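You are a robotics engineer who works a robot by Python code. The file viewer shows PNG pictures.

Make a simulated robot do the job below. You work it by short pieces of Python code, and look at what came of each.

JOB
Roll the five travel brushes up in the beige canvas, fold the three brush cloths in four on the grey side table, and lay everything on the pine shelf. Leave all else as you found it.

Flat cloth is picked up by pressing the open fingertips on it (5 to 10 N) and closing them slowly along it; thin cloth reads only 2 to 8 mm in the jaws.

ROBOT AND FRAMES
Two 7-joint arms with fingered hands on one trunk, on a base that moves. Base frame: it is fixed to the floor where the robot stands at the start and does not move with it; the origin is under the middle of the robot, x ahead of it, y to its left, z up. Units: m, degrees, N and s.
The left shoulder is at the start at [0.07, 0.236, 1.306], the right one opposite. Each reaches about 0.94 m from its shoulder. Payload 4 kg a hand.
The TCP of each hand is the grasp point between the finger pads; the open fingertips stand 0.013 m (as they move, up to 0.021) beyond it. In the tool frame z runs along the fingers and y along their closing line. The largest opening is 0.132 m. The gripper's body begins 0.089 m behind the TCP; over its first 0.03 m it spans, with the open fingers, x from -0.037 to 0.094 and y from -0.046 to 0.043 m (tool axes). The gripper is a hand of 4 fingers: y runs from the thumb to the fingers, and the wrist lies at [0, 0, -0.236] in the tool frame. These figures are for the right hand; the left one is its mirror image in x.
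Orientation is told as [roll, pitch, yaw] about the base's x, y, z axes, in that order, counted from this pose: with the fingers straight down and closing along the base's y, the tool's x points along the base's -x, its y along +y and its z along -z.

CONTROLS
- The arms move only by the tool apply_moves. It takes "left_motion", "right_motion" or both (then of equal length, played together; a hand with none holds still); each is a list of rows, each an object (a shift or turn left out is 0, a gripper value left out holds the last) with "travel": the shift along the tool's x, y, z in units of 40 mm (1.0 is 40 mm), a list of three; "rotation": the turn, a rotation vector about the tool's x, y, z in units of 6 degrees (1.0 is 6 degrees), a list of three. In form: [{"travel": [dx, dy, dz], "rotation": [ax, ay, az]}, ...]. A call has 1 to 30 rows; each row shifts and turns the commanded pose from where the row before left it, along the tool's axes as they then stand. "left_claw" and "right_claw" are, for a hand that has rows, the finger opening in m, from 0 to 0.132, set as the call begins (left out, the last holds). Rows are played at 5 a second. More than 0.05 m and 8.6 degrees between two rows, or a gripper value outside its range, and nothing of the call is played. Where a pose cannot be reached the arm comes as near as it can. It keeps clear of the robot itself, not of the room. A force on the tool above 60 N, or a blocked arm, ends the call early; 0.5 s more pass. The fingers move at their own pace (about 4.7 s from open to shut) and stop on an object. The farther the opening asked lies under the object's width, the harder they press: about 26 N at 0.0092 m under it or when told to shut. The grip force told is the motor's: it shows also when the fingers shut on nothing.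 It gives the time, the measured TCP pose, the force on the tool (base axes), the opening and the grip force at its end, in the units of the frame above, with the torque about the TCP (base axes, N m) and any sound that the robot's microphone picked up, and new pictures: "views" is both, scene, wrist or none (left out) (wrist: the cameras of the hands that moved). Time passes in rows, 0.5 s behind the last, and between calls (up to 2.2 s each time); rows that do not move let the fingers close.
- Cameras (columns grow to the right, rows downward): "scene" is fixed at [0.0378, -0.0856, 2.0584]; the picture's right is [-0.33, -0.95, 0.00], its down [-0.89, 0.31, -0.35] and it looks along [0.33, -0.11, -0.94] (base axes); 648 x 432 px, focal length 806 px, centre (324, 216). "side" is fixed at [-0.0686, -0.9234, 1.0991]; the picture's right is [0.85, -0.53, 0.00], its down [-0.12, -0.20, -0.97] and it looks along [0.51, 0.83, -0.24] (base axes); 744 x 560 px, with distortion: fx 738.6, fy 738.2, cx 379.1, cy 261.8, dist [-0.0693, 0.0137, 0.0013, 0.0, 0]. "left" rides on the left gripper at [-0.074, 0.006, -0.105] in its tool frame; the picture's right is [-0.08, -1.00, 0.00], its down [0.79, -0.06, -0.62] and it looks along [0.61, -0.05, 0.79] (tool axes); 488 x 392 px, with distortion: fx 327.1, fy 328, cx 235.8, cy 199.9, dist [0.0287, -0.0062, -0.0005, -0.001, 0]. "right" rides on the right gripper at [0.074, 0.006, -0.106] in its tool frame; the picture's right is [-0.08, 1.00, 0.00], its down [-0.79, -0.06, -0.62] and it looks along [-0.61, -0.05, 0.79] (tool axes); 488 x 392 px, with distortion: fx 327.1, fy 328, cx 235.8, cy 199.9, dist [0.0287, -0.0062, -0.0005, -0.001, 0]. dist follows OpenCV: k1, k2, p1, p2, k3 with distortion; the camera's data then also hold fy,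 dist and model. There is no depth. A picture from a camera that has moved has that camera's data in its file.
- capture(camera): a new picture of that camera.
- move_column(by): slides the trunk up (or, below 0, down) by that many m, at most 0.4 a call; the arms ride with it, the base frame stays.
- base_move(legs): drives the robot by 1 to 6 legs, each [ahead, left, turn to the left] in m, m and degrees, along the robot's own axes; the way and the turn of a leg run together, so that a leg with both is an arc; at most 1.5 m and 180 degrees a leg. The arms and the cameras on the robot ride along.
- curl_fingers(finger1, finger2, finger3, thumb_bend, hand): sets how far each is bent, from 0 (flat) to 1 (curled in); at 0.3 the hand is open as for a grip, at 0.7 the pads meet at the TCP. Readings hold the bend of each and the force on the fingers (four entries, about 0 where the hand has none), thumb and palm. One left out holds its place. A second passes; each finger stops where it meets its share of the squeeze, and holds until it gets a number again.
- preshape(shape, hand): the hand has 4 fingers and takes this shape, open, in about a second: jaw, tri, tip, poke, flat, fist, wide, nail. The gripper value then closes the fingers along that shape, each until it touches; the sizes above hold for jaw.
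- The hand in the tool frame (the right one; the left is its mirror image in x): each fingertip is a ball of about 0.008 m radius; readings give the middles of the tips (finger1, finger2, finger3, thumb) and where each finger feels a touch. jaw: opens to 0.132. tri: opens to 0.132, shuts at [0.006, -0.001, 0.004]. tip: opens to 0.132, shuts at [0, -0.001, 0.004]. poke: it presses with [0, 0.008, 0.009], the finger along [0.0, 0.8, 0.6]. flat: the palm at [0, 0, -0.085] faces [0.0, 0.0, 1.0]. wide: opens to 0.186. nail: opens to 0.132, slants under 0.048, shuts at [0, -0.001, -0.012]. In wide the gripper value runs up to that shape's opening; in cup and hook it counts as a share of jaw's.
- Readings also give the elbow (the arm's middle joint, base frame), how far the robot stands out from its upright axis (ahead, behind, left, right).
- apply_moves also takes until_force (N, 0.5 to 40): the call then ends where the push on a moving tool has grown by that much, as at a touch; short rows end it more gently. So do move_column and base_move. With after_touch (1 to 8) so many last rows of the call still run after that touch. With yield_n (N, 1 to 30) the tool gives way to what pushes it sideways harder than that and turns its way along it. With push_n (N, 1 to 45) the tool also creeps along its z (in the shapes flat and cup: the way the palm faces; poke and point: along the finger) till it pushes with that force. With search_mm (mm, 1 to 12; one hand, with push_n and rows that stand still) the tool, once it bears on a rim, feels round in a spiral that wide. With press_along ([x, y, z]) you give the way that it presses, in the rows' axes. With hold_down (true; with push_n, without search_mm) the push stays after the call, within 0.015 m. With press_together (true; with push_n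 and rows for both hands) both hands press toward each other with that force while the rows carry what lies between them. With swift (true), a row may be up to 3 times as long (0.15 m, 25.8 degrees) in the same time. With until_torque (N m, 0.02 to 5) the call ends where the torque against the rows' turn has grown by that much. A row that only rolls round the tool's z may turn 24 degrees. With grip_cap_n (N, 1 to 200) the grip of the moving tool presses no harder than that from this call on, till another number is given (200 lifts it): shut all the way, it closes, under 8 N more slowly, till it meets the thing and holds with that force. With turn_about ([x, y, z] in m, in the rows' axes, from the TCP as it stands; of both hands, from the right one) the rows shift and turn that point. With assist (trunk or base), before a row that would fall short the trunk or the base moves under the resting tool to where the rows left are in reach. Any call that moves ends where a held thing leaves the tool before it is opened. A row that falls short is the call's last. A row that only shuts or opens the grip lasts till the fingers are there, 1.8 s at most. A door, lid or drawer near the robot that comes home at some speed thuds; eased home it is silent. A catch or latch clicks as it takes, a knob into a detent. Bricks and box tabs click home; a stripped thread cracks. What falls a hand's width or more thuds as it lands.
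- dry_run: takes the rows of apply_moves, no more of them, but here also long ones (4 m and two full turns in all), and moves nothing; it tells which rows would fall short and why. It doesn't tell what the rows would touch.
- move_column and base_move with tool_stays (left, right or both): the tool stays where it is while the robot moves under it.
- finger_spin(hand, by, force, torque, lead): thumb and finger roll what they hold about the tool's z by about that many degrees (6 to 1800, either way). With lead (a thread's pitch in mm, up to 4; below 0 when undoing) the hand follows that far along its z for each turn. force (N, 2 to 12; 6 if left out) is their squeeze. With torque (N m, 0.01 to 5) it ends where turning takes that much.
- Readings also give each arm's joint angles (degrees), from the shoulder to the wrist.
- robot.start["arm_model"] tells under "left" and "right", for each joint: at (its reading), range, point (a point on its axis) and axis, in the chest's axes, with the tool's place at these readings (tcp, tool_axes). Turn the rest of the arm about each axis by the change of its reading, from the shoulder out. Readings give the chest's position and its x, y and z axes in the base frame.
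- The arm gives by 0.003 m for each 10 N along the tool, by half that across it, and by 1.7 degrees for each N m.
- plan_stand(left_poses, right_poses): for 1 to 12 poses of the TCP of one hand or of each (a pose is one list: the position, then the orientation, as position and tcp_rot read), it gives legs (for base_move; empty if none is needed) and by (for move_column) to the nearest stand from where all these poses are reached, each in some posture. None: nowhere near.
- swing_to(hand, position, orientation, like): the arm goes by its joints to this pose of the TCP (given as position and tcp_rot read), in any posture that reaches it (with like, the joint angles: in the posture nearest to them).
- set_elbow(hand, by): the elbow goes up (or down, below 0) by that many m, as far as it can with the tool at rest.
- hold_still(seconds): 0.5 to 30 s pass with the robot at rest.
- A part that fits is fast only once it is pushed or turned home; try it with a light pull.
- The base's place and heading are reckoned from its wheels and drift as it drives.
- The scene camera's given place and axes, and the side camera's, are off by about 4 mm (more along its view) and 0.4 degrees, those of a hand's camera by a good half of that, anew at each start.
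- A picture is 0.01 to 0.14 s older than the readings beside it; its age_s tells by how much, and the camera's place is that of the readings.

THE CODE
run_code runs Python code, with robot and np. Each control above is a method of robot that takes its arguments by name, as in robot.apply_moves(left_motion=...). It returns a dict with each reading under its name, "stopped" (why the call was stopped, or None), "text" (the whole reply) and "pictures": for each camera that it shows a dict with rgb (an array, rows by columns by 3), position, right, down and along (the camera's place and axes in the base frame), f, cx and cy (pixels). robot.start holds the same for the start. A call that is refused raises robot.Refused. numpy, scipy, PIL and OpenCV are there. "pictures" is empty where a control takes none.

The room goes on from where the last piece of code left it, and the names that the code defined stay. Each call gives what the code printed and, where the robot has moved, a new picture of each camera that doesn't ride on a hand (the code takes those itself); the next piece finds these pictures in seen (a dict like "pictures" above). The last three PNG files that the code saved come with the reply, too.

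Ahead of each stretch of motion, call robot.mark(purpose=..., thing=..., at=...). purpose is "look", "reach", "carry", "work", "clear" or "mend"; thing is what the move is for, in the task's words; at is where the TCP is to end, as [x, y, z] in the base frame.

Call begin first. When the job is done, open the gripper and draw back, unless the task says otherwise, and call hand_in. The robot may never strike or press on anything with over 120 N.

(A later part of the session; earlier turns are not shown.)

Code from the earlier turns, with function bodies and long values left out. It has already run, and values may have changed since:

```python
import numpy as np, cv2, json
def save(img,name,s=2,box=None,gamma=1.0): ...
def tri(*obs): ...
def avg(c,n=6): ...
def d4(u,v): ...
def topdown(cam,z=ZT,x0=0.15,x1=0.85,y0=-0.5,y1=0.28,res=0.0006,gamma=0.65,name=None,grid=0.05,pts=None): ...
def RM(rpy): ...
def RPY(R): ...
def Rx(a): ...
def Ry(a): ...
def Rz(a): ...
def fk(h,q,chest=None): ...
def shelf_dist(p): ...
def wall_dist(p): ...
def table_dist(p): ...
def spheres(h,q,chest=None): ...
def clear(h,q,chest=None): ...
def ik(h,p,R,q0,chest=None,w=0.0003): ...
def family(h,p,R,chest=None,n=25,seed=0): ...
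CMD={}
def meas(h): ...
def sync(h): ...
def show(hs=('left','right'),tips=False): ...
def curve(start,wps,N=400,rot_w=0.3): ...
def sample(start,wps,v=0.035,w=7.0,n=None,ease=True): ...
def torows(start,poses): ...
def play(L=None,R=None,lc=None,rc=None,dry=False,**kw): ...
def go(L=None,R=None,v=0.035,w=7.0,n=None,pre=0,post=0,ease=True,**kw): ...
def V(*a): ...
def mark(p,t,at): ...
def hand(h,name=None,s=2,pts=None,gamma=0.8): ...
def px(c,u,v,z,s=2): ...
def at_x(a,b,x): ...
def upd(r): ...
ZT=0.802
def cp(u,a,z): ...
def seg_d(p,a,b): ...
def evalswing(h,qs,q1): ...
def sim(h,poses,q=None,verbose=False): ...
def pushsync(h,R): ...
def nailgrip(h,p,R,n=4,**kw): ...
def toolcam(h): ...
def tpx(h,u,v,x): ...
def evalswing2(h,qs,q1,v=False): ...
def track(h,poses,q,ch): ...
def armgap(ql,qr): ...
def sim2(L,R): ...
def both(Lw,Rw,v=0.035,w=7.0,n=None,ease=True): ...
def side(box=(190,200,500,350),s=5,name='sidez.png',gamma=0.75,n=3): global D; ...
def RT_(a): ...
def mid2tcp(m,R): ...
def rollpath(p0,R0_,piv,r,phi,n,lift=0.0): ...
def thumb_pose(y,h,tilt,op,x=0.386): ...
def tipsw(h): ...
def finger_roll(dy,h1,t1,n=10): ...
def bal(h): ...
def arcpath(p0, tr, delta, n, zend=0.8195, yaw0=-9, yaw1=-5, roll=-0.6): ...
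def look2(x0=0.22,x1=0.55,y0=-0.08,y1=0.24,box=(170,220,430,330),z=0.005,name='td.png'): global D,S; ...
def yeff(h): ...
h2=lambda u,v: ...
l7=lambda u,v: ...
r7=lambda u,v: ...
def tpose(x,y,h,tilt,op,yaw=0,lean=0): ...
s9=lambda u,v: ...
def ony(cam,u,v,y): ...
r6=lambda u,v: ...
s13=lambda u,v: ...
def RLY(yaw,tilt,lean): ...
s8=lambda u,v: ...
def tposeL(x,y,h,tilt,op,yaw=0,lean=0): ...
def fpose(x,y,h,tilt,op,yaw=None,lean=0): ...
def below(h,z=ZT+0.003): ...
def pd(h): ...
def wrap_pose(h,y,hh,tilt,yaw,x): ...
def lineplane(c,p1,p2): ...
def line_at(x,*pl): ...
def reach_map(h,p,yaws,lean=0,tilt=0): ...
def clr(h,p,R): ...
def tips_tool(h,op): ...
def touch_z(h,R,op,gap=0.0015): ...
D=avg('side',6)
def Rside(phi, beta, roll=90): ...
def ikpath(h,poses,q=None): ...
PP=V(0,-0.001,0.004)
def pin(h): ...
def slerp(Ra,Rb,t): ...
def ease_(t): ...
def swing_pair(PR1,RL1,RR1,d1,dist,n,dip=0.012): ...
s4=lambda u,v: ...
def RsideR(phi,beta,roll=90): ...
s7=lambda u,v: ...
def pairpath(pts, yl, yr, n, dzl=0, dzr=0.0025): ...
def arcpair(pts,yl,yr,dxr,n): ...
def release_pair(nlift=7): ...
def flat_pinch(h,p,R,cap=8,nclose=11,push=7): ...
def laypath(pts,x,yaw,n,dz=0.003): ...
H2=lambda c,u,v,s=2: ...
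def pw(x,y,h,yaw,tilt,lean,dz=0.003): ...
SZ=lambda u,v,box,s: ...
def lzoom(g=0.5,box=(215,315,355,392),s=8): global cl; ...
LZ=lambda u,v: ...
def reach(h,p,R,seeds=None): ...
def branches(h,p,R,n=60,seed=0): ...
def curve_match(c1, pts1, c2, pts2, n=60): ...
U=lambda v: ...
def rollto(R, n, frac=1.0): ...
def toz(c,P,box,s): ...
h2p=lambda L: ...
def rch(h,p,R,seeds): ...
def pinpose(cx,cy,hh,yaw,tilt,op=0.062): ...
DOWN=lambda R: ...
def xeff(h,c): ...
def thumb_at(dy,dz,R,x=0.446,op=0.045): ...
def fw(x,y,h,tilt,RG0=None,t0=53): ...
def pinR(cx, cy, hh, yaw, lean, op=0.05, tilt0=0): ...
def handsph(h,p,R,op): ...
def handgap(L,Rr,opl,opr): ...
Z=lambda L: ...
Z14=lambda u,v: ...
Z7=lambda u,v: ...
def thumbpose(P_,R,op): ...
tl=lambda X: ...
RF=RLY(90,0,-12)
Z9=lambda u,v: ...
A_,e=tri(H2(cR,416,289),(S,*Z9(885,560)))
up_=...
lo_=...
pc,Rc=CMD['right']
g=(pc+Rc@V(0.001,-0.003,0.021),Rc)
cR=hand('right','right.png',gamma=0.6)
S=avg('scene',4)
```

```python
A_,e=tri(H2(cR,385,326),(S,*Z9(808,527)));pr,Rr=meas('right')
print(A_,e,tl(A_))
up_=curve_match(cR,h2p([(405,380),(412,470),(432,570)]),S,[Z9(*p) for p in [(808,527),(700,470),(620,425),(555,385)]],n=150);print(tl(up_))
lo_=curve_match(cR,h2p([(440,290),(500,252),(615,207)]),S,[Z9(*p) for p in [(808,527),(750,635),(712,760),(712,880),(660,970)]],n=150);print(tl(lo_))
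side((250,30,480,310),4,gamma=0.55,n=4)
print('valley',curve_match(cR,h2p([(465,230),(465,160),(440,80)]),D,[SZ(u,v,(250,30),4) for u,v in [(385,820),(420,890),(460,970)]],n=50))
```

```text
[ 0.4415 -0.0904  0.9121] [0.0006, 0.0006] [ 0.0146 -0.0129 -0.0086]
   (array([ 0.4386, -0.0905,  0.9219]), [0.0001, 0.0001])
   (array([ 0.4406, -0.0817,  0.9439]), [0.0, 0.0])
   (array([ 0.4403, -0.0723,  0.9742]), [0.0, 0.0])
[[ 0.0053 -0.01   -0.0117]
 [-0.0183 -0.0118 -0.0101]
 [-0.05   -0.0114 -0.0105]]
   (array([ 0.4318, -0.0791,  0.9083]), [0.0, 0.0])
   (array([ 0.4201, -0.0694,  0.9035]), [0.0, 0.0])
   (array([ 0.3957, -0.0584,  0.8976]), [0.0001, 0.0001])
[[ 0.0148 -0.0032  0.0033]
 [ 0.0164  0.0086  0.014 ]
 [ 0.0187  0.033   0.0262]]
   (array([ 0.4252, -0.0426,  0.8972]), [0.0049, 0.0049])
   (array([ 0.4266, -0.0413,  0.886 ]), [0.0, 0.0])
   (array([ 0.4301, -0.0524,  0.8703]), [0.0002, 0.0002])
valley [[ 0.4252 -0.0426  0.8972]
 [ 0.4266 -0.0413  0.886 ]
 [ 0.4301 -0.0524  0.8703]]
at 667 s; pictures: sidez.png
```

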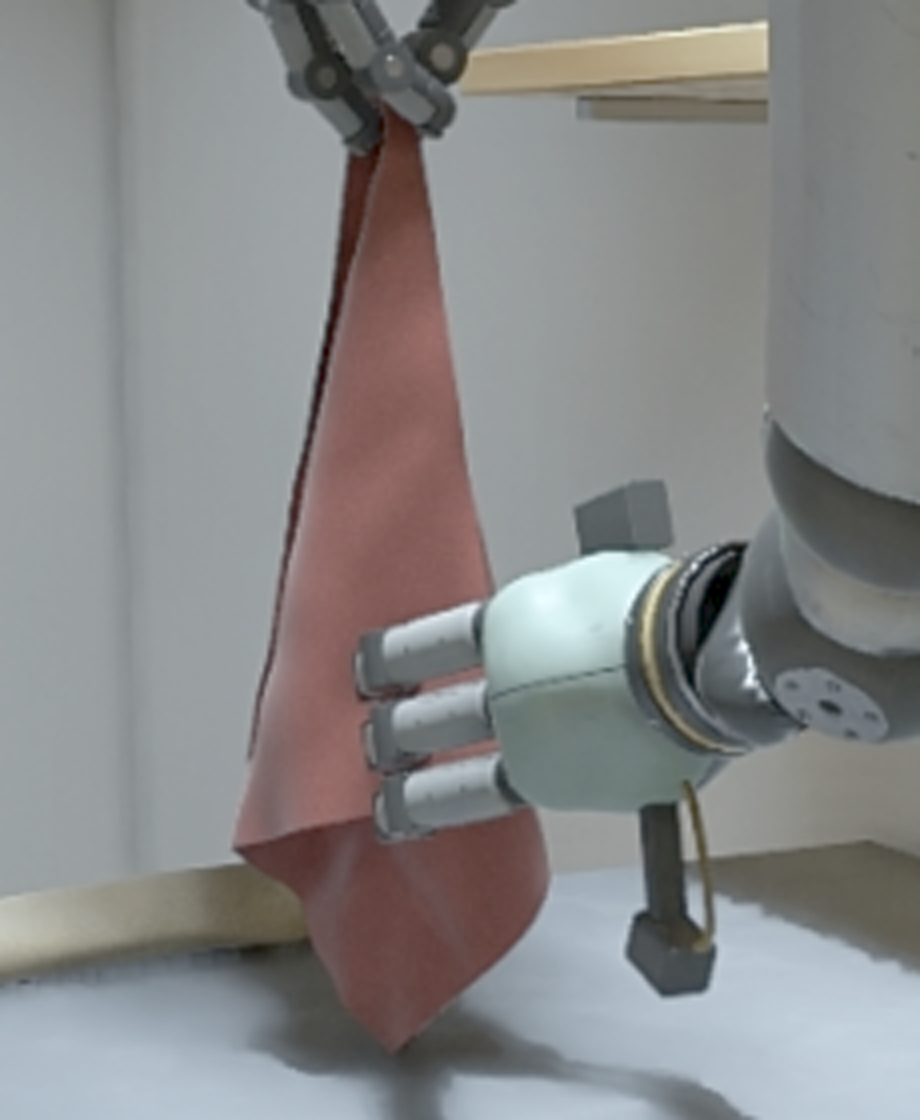

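```python
pc,Rc=CMD['right'];g=(pc+Rc@V(-0.001,0,-0.001),Rc)
mark('work','second corner of the red cloth',g[0])
play(R=[g]*6,rc=0,grip_cap_n=8);show(['right'],True)
cR=hand('right','right.png',gamma=0.6)
```

```text
t 669.1 stopped None chest z 1.3043
right [0.4284, -0.0782, 0.9245] [0.7, -72.0, 89.2] F [0.2, 0.5, 0.2] open 0.0 grip 7.9 ff [0.1, 0.1, 0.1, 0.0, 0.0, 0.0] q [73.7, 59.1, -120.6, 106.5, 2.2, 33.8, -40.1] cmd-meas [-0.4  1.5  1. ] {'shelf': 0.133, 'wall': 0.307, 'table': 0.064}
   tips [[0.0226, 0.0, 0.0053], [-0.0007, 0.011, 0.0067], [-0.0225, 0.0032, 0.0047], [-0.0001, -0.0069, 0.0052]] bend [0.73, 0.68, 0.72, 0.7]
at 669 s; pictures: scene, side, right.png
```

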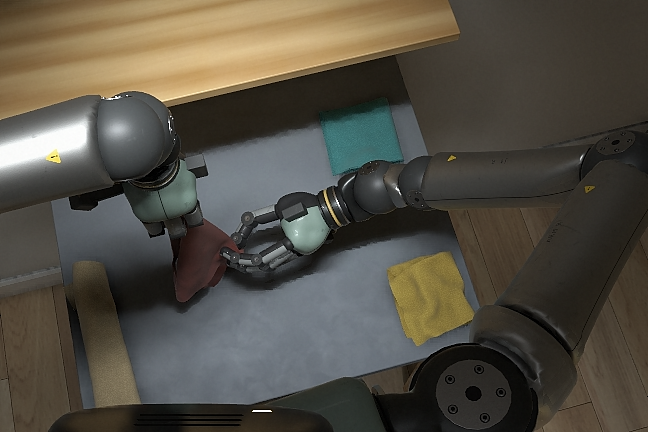

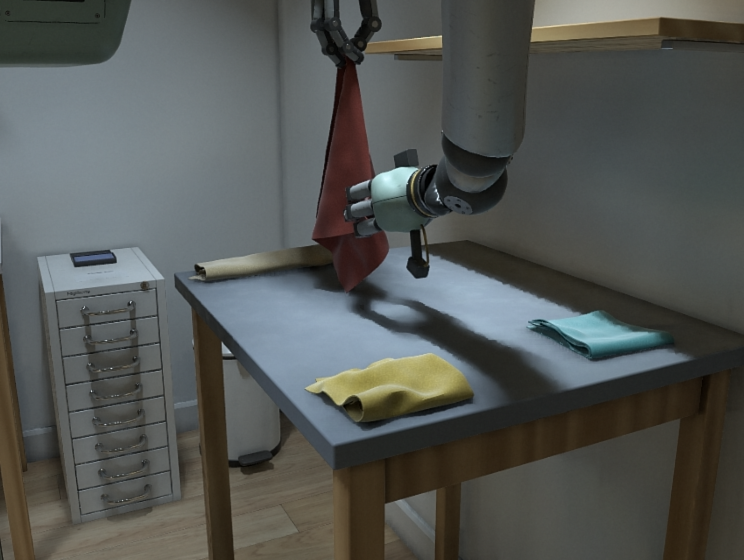

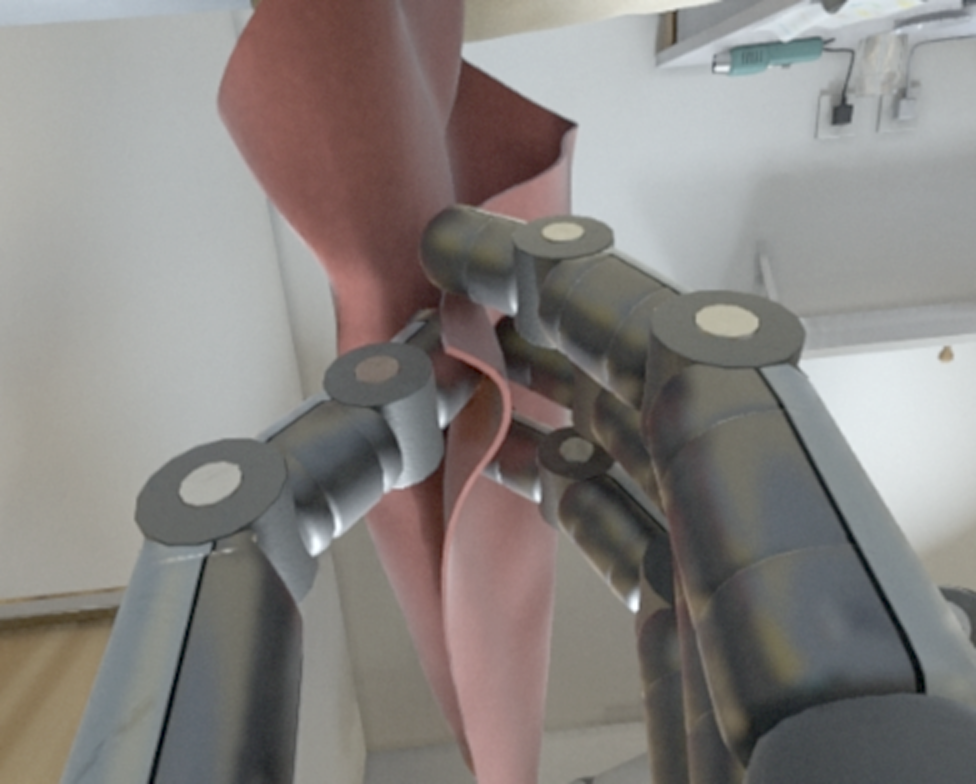

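```python
Lp,Rp=swing_pair(V(0.36,-0.207,1.056),RF,RF,V(0,1,0),0.196,15)
print(np.linalg.norm(pin('left')-pin('right')))
print([handgap(a,b,0.0,0.0)[0] for a,b in zip(Lp,Rp)]);sim2(Lp,Rp)
r=play(Lp,Rp,dry=True)
if 'every row is in reach' in r['text']:
    mark('work','red cloth',Rp[-1][0])
    play(Lp,Rp);show(tips=True)
    side((200,60,520,340),4,gamma=0.55,n=2)
    cR=hand('right','right.png',gamma=0.6);cL=hand('left','left.png',gamma=0.6)
```

```text
0.2101888030875244
[0.136, 0.134, 0.132, 0.13, 0.129, 0.128, 0.128, 0.118, 0.103, 0.089, 0.076, 0.065, 0.056, 0.049, 0.044]
gap 0.1 shelf 0.081 table 0.073 err 0.0 [ 115.   10. -105.  114.  -67.   30.   14.] [ 124.   44. -119.  130.  -74.   28.   -8.]
every row is in reach
left fingertips at the last pose, as now bent (base frame): [[0.362, 0.013, 1.053], [0.347, -0.01, 1.052], [0.362, -0.033, 1.053], [0.362, -0.01, 1.053]]
right fingertips at the last pose, as now bent (base frame): [[0.362, -0.232, 1.054], [0.348, -0.209, 1.054], [0.358, -0.186, 1.055], [0.365, -0.209, 1.053]]
t 673.4 stopped None chest z 1.3053
left [0.3587, -0.0098, 1.0569] [11.6, 0.2, 90.1] F [0.3, 0.8, 0.0] open 0.0 grip 7.6 ff [0.0, 0.1, 0.0, 0.0, 0.0, 0.0] q [115.1, 11.1, -105.2, 115.5, -66.7, 28.9, 15.7] cmd-meas [ 1.2 -1.2  3.2] {'shelf': 0.14, 'wall': 0.352, 'table': 0.316}
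   tips [[-0.023, -0.0042, 0.0032], [0.0001, 0.0106, 0.0072], [0.0231, -0.0042, 0.0026], [-0.0001, -0.0039, 0.0032]] bend [0.75, 0.67, 0.75, 0.7]
right [0.3605, -0.2086, 1.059] [11.9, -0.3, 89.9] F [0.3, 0.1, -0.5] open 0.0 grip 7.8 ff [0.0, 0.0, 0.1, 0.0, 0.0, 0.1] q [124.5, 44.9, -118.9, 131.3, -73.2, 27.3, -7.7] cmd-meas [-0.6  1.6  1.1] {'shelf': 0.123, 'wall': 0.335, 'table': 0.318}
   tips [[0.0234, -0.0029, 0.0043], [0.0004, 0.0113, 0.0081], [-0.0224, 0.0015, 0.0029], [-0.0002, -0.0036, 0.0036]] bend [0.74, 0.66, 0.73, 0.7]
at 674 s; pictures: scene, side, sidez.png, right.png, left.png
```

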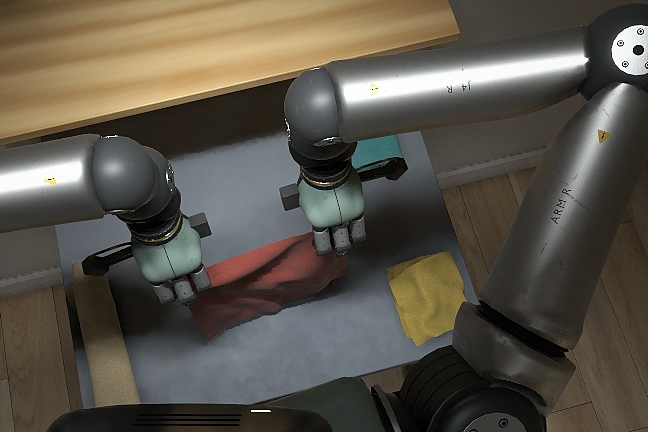

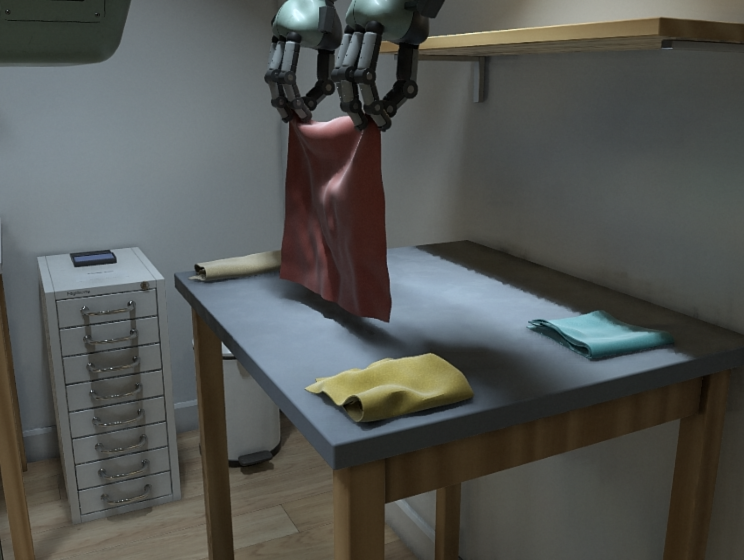

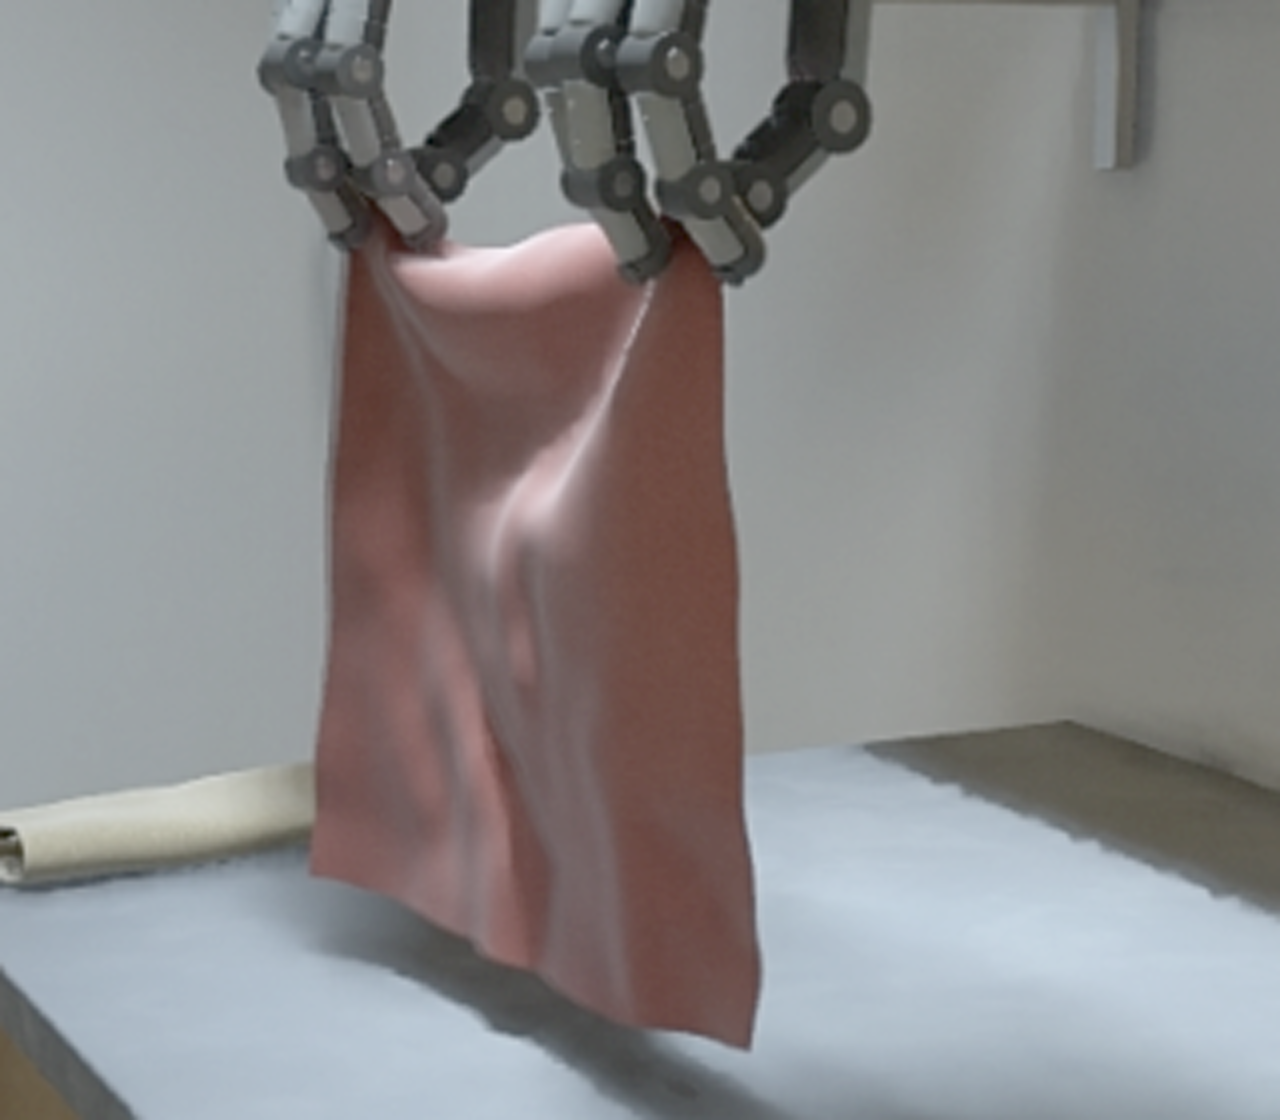

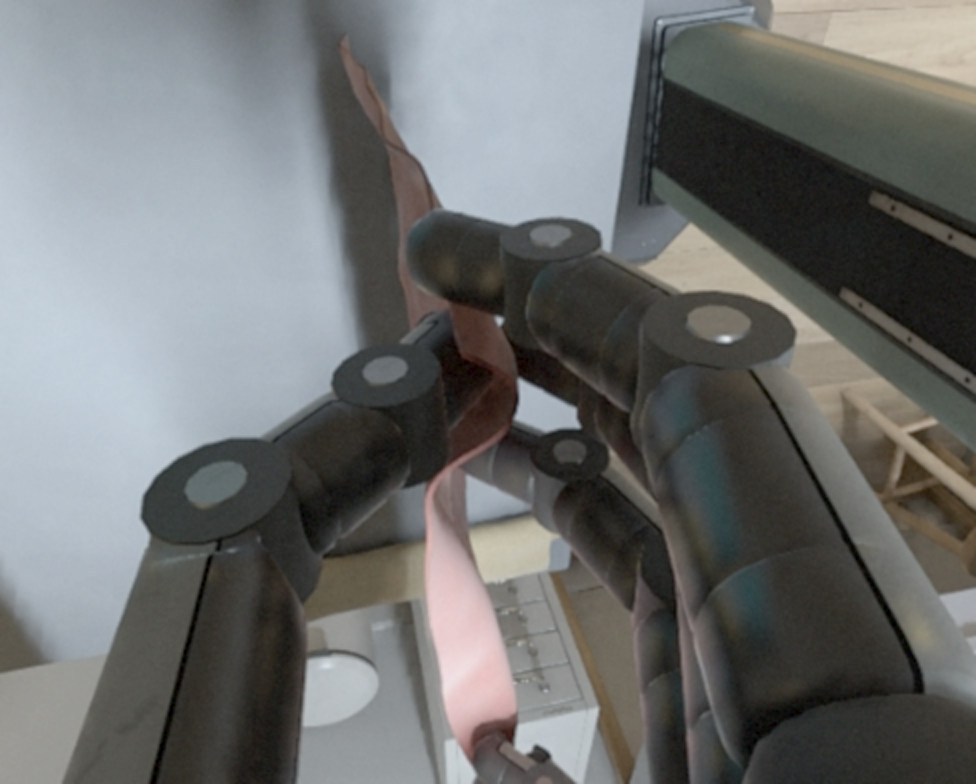

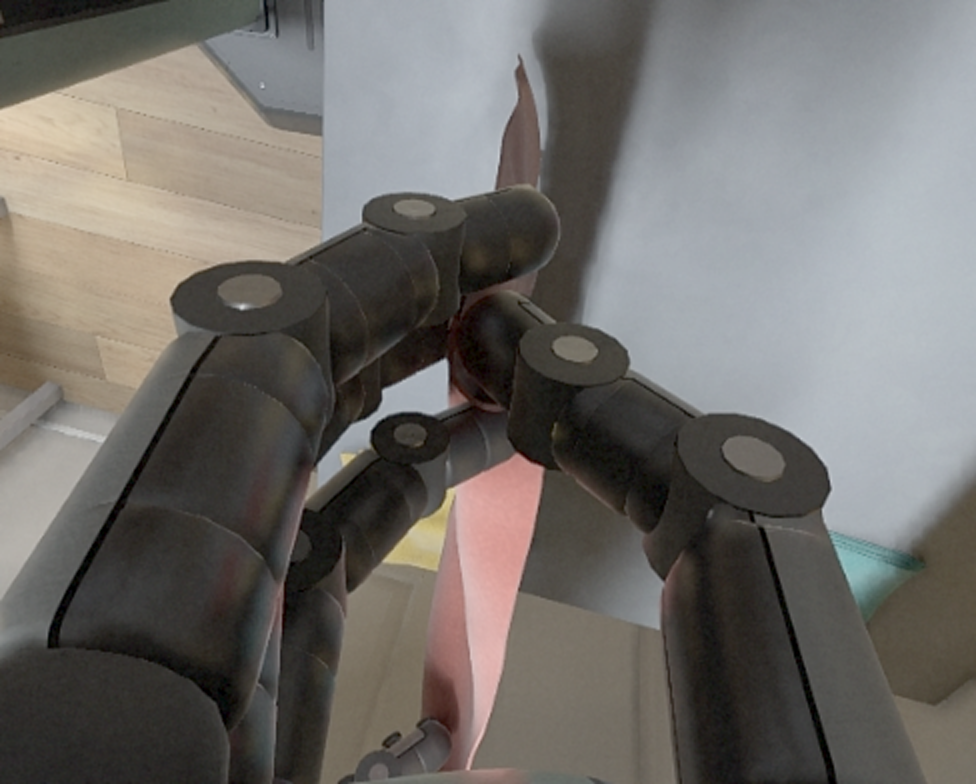

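```python
print(tri((D,*SZ(310,875,(200,60),4)),H2(cL,519,55)),tri((D,*SZ(750,1048,(200,60),4)),H2(cR,346,36)))
Lp,Rp=pairpath([(0.365,0.228,-11),(0.40,0.212,-8),(0.445,0.185,-3),(0.48,0.15,4),(0.50,0.118,12)],-0.011,-0.209,14)
sim2(Lp,Rp)
r=play(Lp,Rp,dry=True)
if 'every row is in reach' in r['text']:
    mark('work','red cloth',Rp[-1][0])
    play(Lp,Rp);show(tips=False)
    side((240,140,560,360),4,gamma=0.55,n=3)
    S=avg('scene',4);topdown(S,ZT+0.002,0.3,0.62,-0.32,0.1,0.0004,name='top.png',grid=0.025)
    cR=hand('right','right.png',gamma=0.6)
```

```text
(array([0.3345, 0.0031, 0.8321]), [0.0019, 0.0019]) (array([ 0.3678, -0.2327,  0.8292]), [0.0019, 0.0019])
gap 0.101 shelf 0.04 table 0.181 err 0.0 [ 105.    3. -122.  102.  -58.   -3.    7.] [ 108.   40. -128.  117.  -57.  -11.  -17.]
every row is in reach
left fingertips at the last pose, as now bent (base frame): [[0.502, 0.013, 0.918], [0.488, -0.01, 0.911], [0.502, -0.033, 0.918], [0.502, -0.01, 0.918]]
right fingertips at the last pose, as now bent (base frame): [[0.503, -0.234, 0.922], [0.489, -0.211, 0.915], [0.499, -0.188, 0.922], [0.504, -0.211, 0.922]]
t 677.7 stopped None chest z 1.305
left [0.4975, -0.0099, 0.9195] [-12.1, 0.4, 90.2] F [-0.1, 0.6, -0.8] open 0.0 grip 7.8 ff [0.0, 0.0, 0.1, 0.0, 0.0, 0.1] q [104.7, 3.7, -121.9, 102.9, -58.1, -4.4, 7.6] cmd-meas [ 0.7 -1.1  4.2] {'shelf': 0.073, 'wall': 0.28, 'table': 0.179}
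right [0.4994, -0.2108, 0.9254] [-11.7, 0.0, 89.9] F [0.0, 0.4, -0.4] open 0.0 grip 7.8 ff [0.0, 0.0, 0.0, 0.0, 0.0, 0.2] q [105.5, 41.2, -124.4, 117.7, -60.0, -11.8, -17.4] cmd-meas [-0.2  1.8  0.8] {'shelf': 0.054, 'wall': 0.263, 'table': 0.185}
at 678 s; pictures: scene, side, sidez.png, top.png, right.png
```

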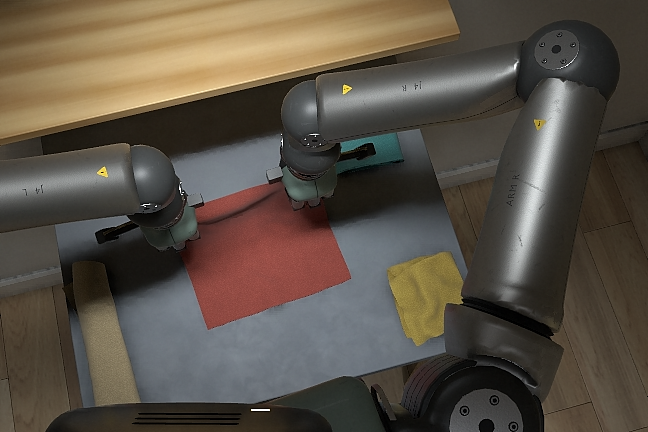

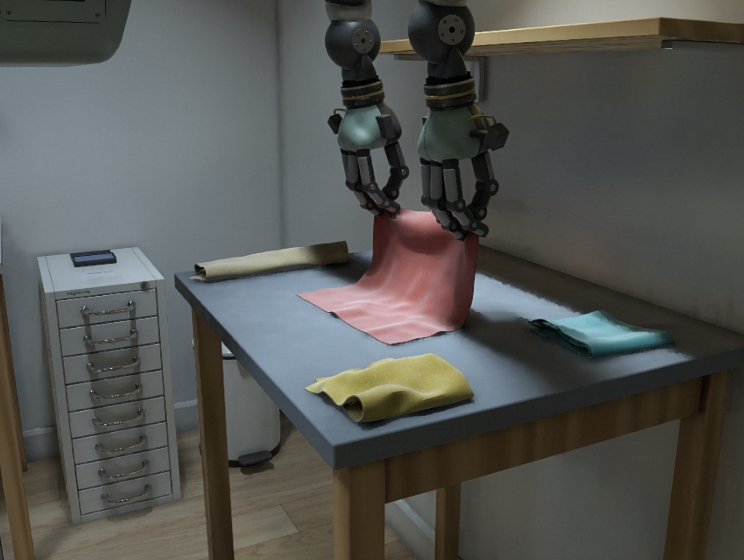

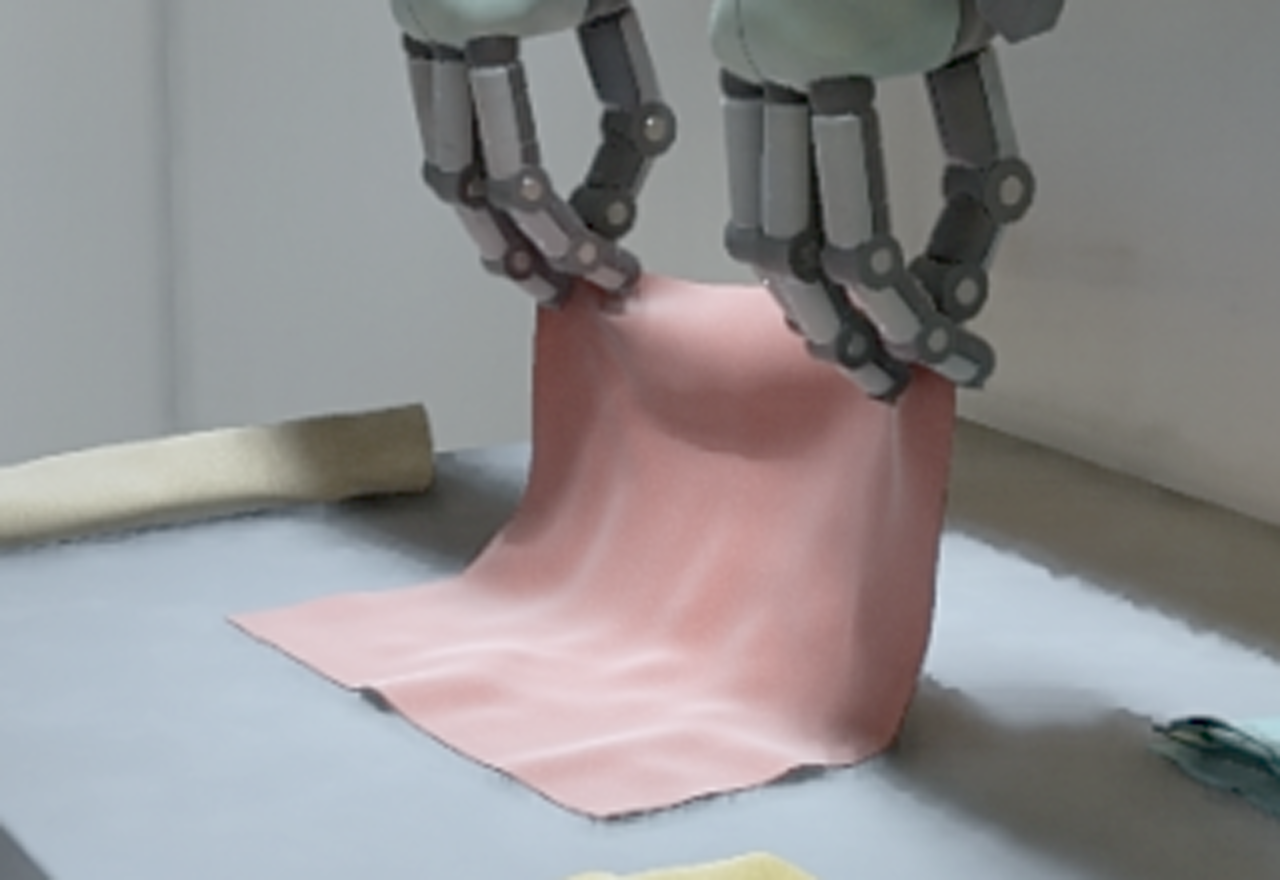

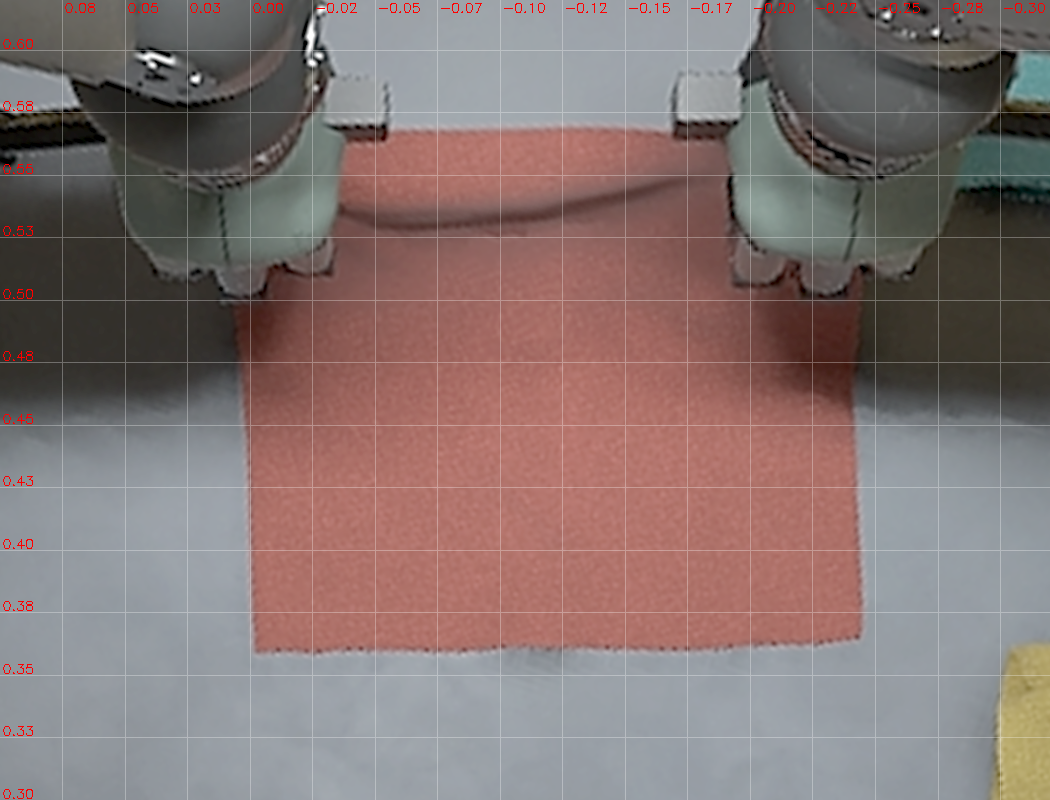

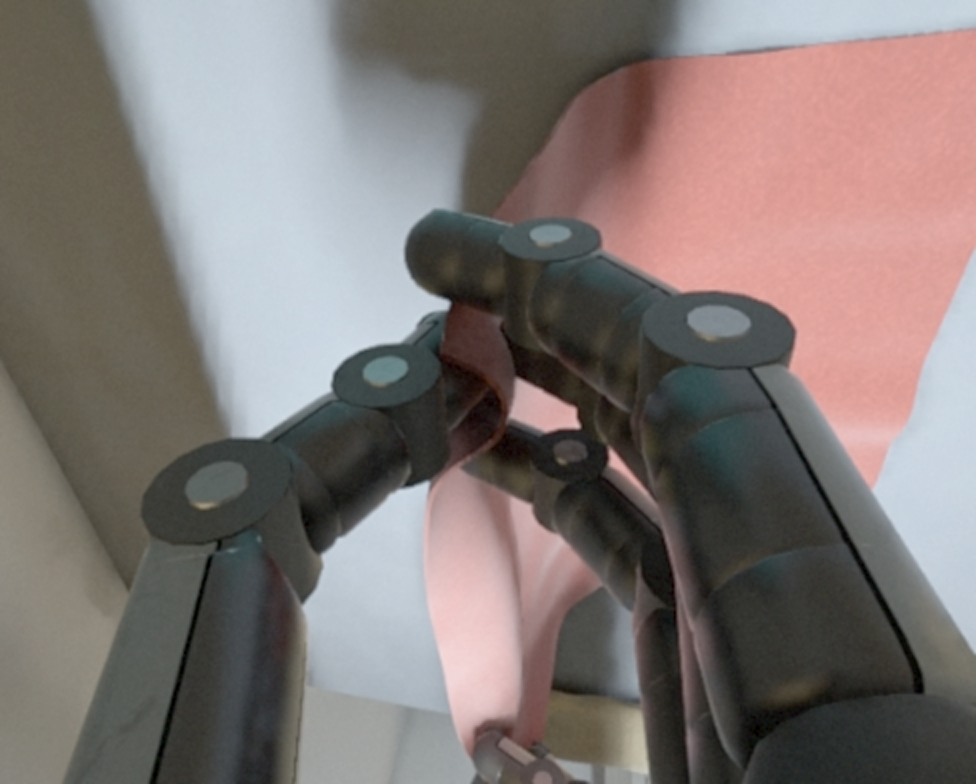

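```python
pts=[(0.485,0.112,17),(0.455,0.098,22),(0.422,0.074,27),(0.396,0.046,31),(0.381,0.023,33)]
Lw=[];Rw=[]
for k,(x,hh,lean) in enumerate(pts):
    t=(k+1)/5;R=RLY(90,0,lean);yc=-0.110+(-0.1235+0.110)*t;sp=0.198+0.004*min(1,2.5*t)
    Lw.append((V(x,yc+sp/2,ZT+hh)-R@PP,R));Rw.append((V(x+0.001+0.006*t,yc-sp/2,ZT+hh+0.0025*t)-R@PP,R))
Lp,Rp=both(Lw,Rw,n=13)
sim2(Lp,Rp)
r=play(Lp,Rp,dry=True)
if 'every row is in reach' in r['text']:
    mark('work','red cloth',Rp[-1][0])
    play(Lp,Rp);show(tips=False);print(tipsw('left'),tipsw('right'))
    side((240,180,560,380),4,gamma=0.55,n=3)
    cL=hand('left','left.png',gamma=0.6)
    cR=hand('right','right.png',gamma=0.6)
```

```text
gap 0.084 shelf 0.06 table 0.07 err 0.0 [  90.  -21. -134.  113.  -74.  -40.   50.] [  85.   51. -145.  134.   -9.  -66.  -51.]
every row is in reach
left fingertips at the last pose, as now bent (base frame): [[0.382, 0.0, 0.824], [0.372, -0.023, 0.813], [0.382, -0.046, 0.824], [0.382, -0.023, 0.824]]
right fingertips at the last pose, as now bent (base frame): [[0.39, -0.249, 0.827], [0.38, -0.226, 0.816], [0.386, -0.203, 0.826], [0.391, -0.226, 0.828]]
t 680.9 stopped None chest z 1.3049
left [0.3772, -0.0223, 0.8242] [-32.7, 0.3, 90.1] F [-0.7, 0.4, -1.2] open 0.0 grip 7.9 ff [0.1, 0.0, 0.0, 0.0, 0.0, 0.0] q [87.6, -18.8, -133.1, 112.8, -76.0, -42.1, 49.5] cmd-meas [ 0.8 -0.2  3.6] {'shelf': 0.154, 'wall': 0.357, 'table': 0.068}
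right [0.3859, -0.2259, 0.8288] [-32.8, -0.1, 90.0] F [0.3, 0.1, -0.4] open 0.0 grip 8.0 ff [0.1, 0.0, 0.0, 0.0, 0.0, 0.0] q [72.5, 59.9, -130.1, 134.2, -8.3, -66.7, -63.5] cmd-meas [-0.9  1.4  1.5] {'shelf': 0.228, 'wall': 0.412, 'table': 0.073}
[[ 0.3824  0.0007  0.0217]
 [ 0.3708 -0.0225  0.0098]
 [ 0.3822 -0.0454  0.0224]
 [ 0.3822 -0.0222  0.0216]] [[ 0.3907 -0.2493  0.0247]
 [ 0.3808 -0.2263  0.0139]
 [ 0.3862 -0.2035  0.0236]
 [ 0.3909 -0.2257  0.0257]]
at 681 s; pictures: scene, side, sidez.png, left.png, right.png
```

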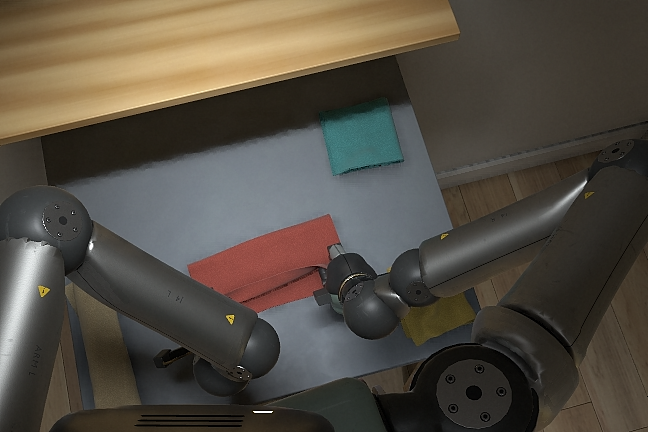

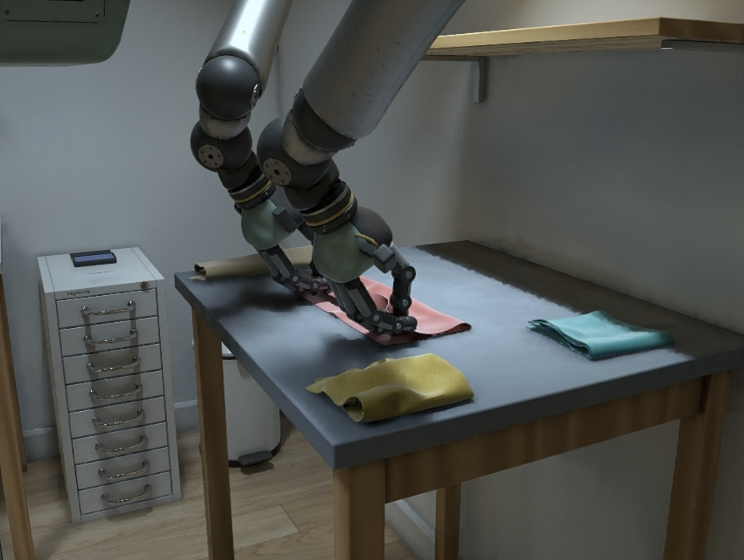

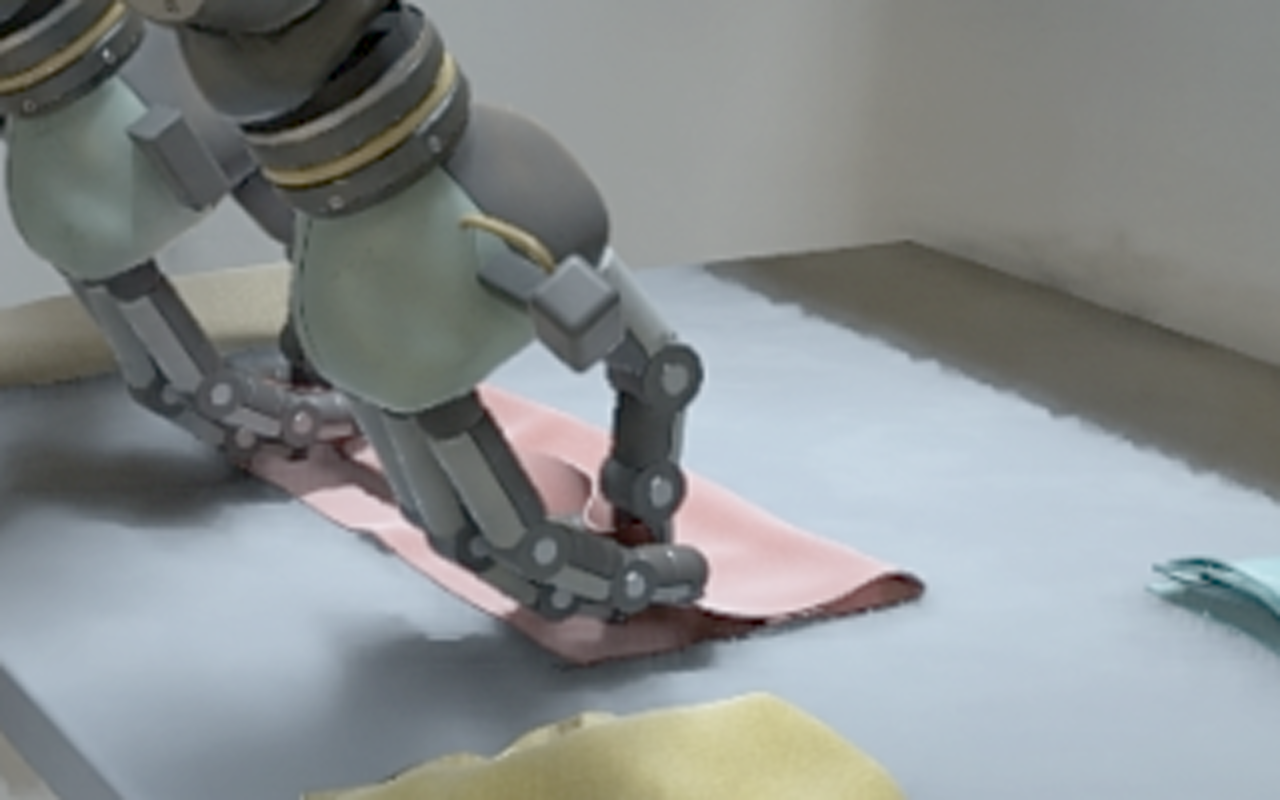

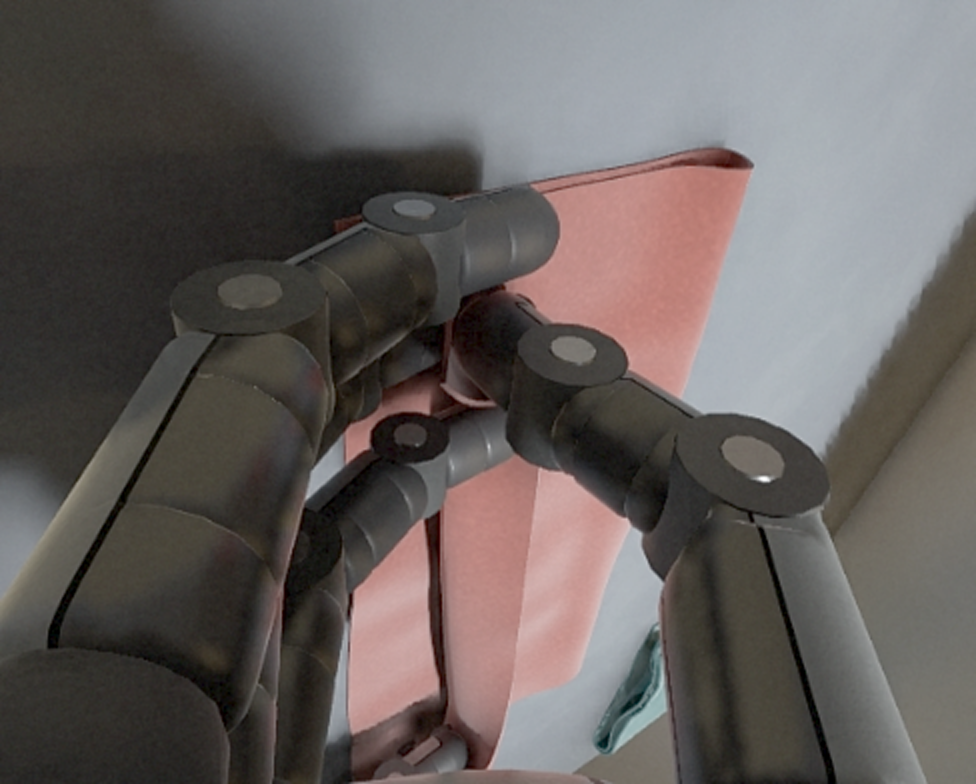

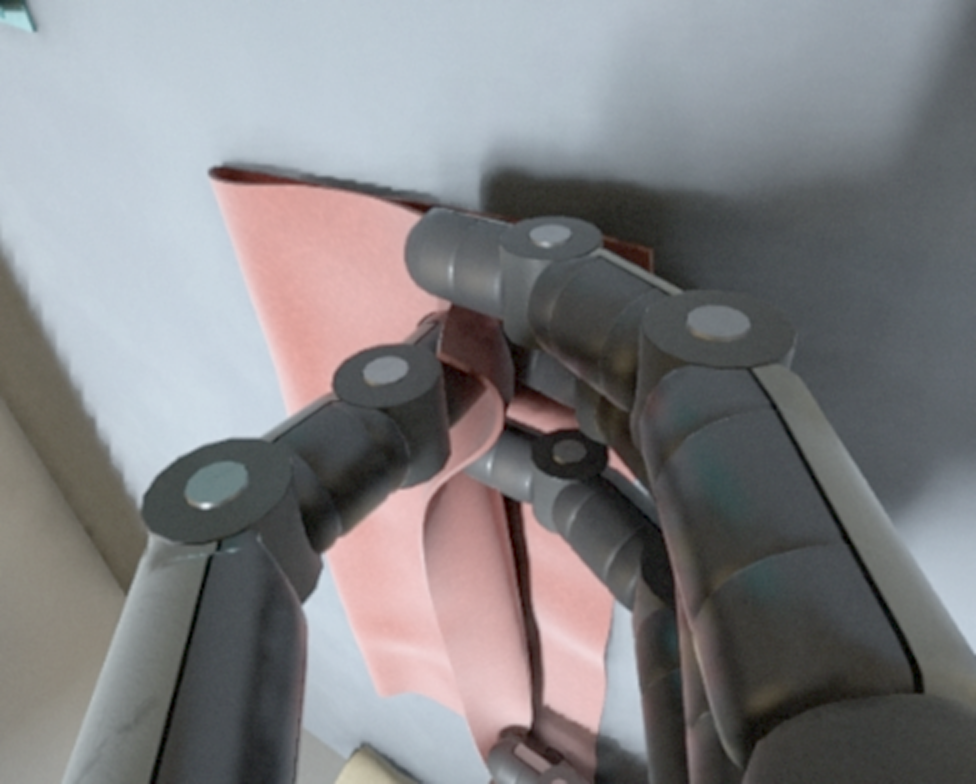

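```python
rel=release_pair()
Lp=[(p+V(0,0,0.002),R) for p,R in rel['left']];Rp=rel['right']
for h,X in (('left',Lp),('right',Rp)):
    p,R=X[-1];X+= [(p+V(-0.006,0,0.007),RLY(90,0,31)),(p+V(-0.009,0,0.018),RLY(90,0,28))]
sim2(Lp,Rp)
r=play(Lp,Rp,dry=True)
if 'every row is in reach' in r['text']:
    mark('clear','red cloth',Rp[-1][0])
    play(Lp,Rp,lc=0.028,rc=0.028);show(tips=False)
    side((240,180,560,380),4,gamma=0.55,n=3)
    cL=hand('left','left.png',gamma=0.6)
    cR=hand('right','right.png',gamma=0.6)
```

```text
gap 0.082 shelf 0.156 table 0.073 err 0.0 [  91.  -16. -126.  119.  -79.  -36.   50.] [  78.   56. -122.  140.  -52.  -63.  -22.]
every row is in reach
left fingertips at the last pose, as now bent (base frame): [[0.355, 0.0, 0.853], [0.343, -0.023, 0.843], [0.355, -0.046, 0.854], [0.355, -0.023, 0.854]]
right fingertips at the last pose, as now bent (base frame): [[0.363, -0.249, 0.855], [0.352, -0.226, 0.844], [0.359, -0.203, 0.854], [0.364, -0.226, 0.855]]
t 683.1 stopped None chest z 1.305
left [0.35, -0.0224, 0.8544] [-28.1, 0.0, 90.2] F [-1.1, 0.4, -1.0] open 0.0279 grip 0.1 ff [0.0, 0.1, 0.1, 0.0, 0.0, 0.0] q [90.8, -17.0, -126.8, 119.2, -78.8, -36.2, 51.5] cmd-meas [ 1.  -0.1  3.4] {'shelf': 0.162, 'wall': 0.354, 'table': 0.102}
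right [0.358, -0.2263, 0.8573] [-28.3, -0.2, 89.9] F [0.3, -0.3, -0.5] open 0.0273 grip 0.1 ff [0.0, 0.0, 0.0, 0.0, 0.1, 0.0] q [61.1, 61.2, -103.5, 140.3, -57.1, -65.2, -28.5] cmd-meas [-0.   1.8  1. ] {'shelf': 0.22, 'wall': 0.432, 'table': 0.106}
at 683 s; pictures: scene, side, sidez.png, left.png, right.png
```

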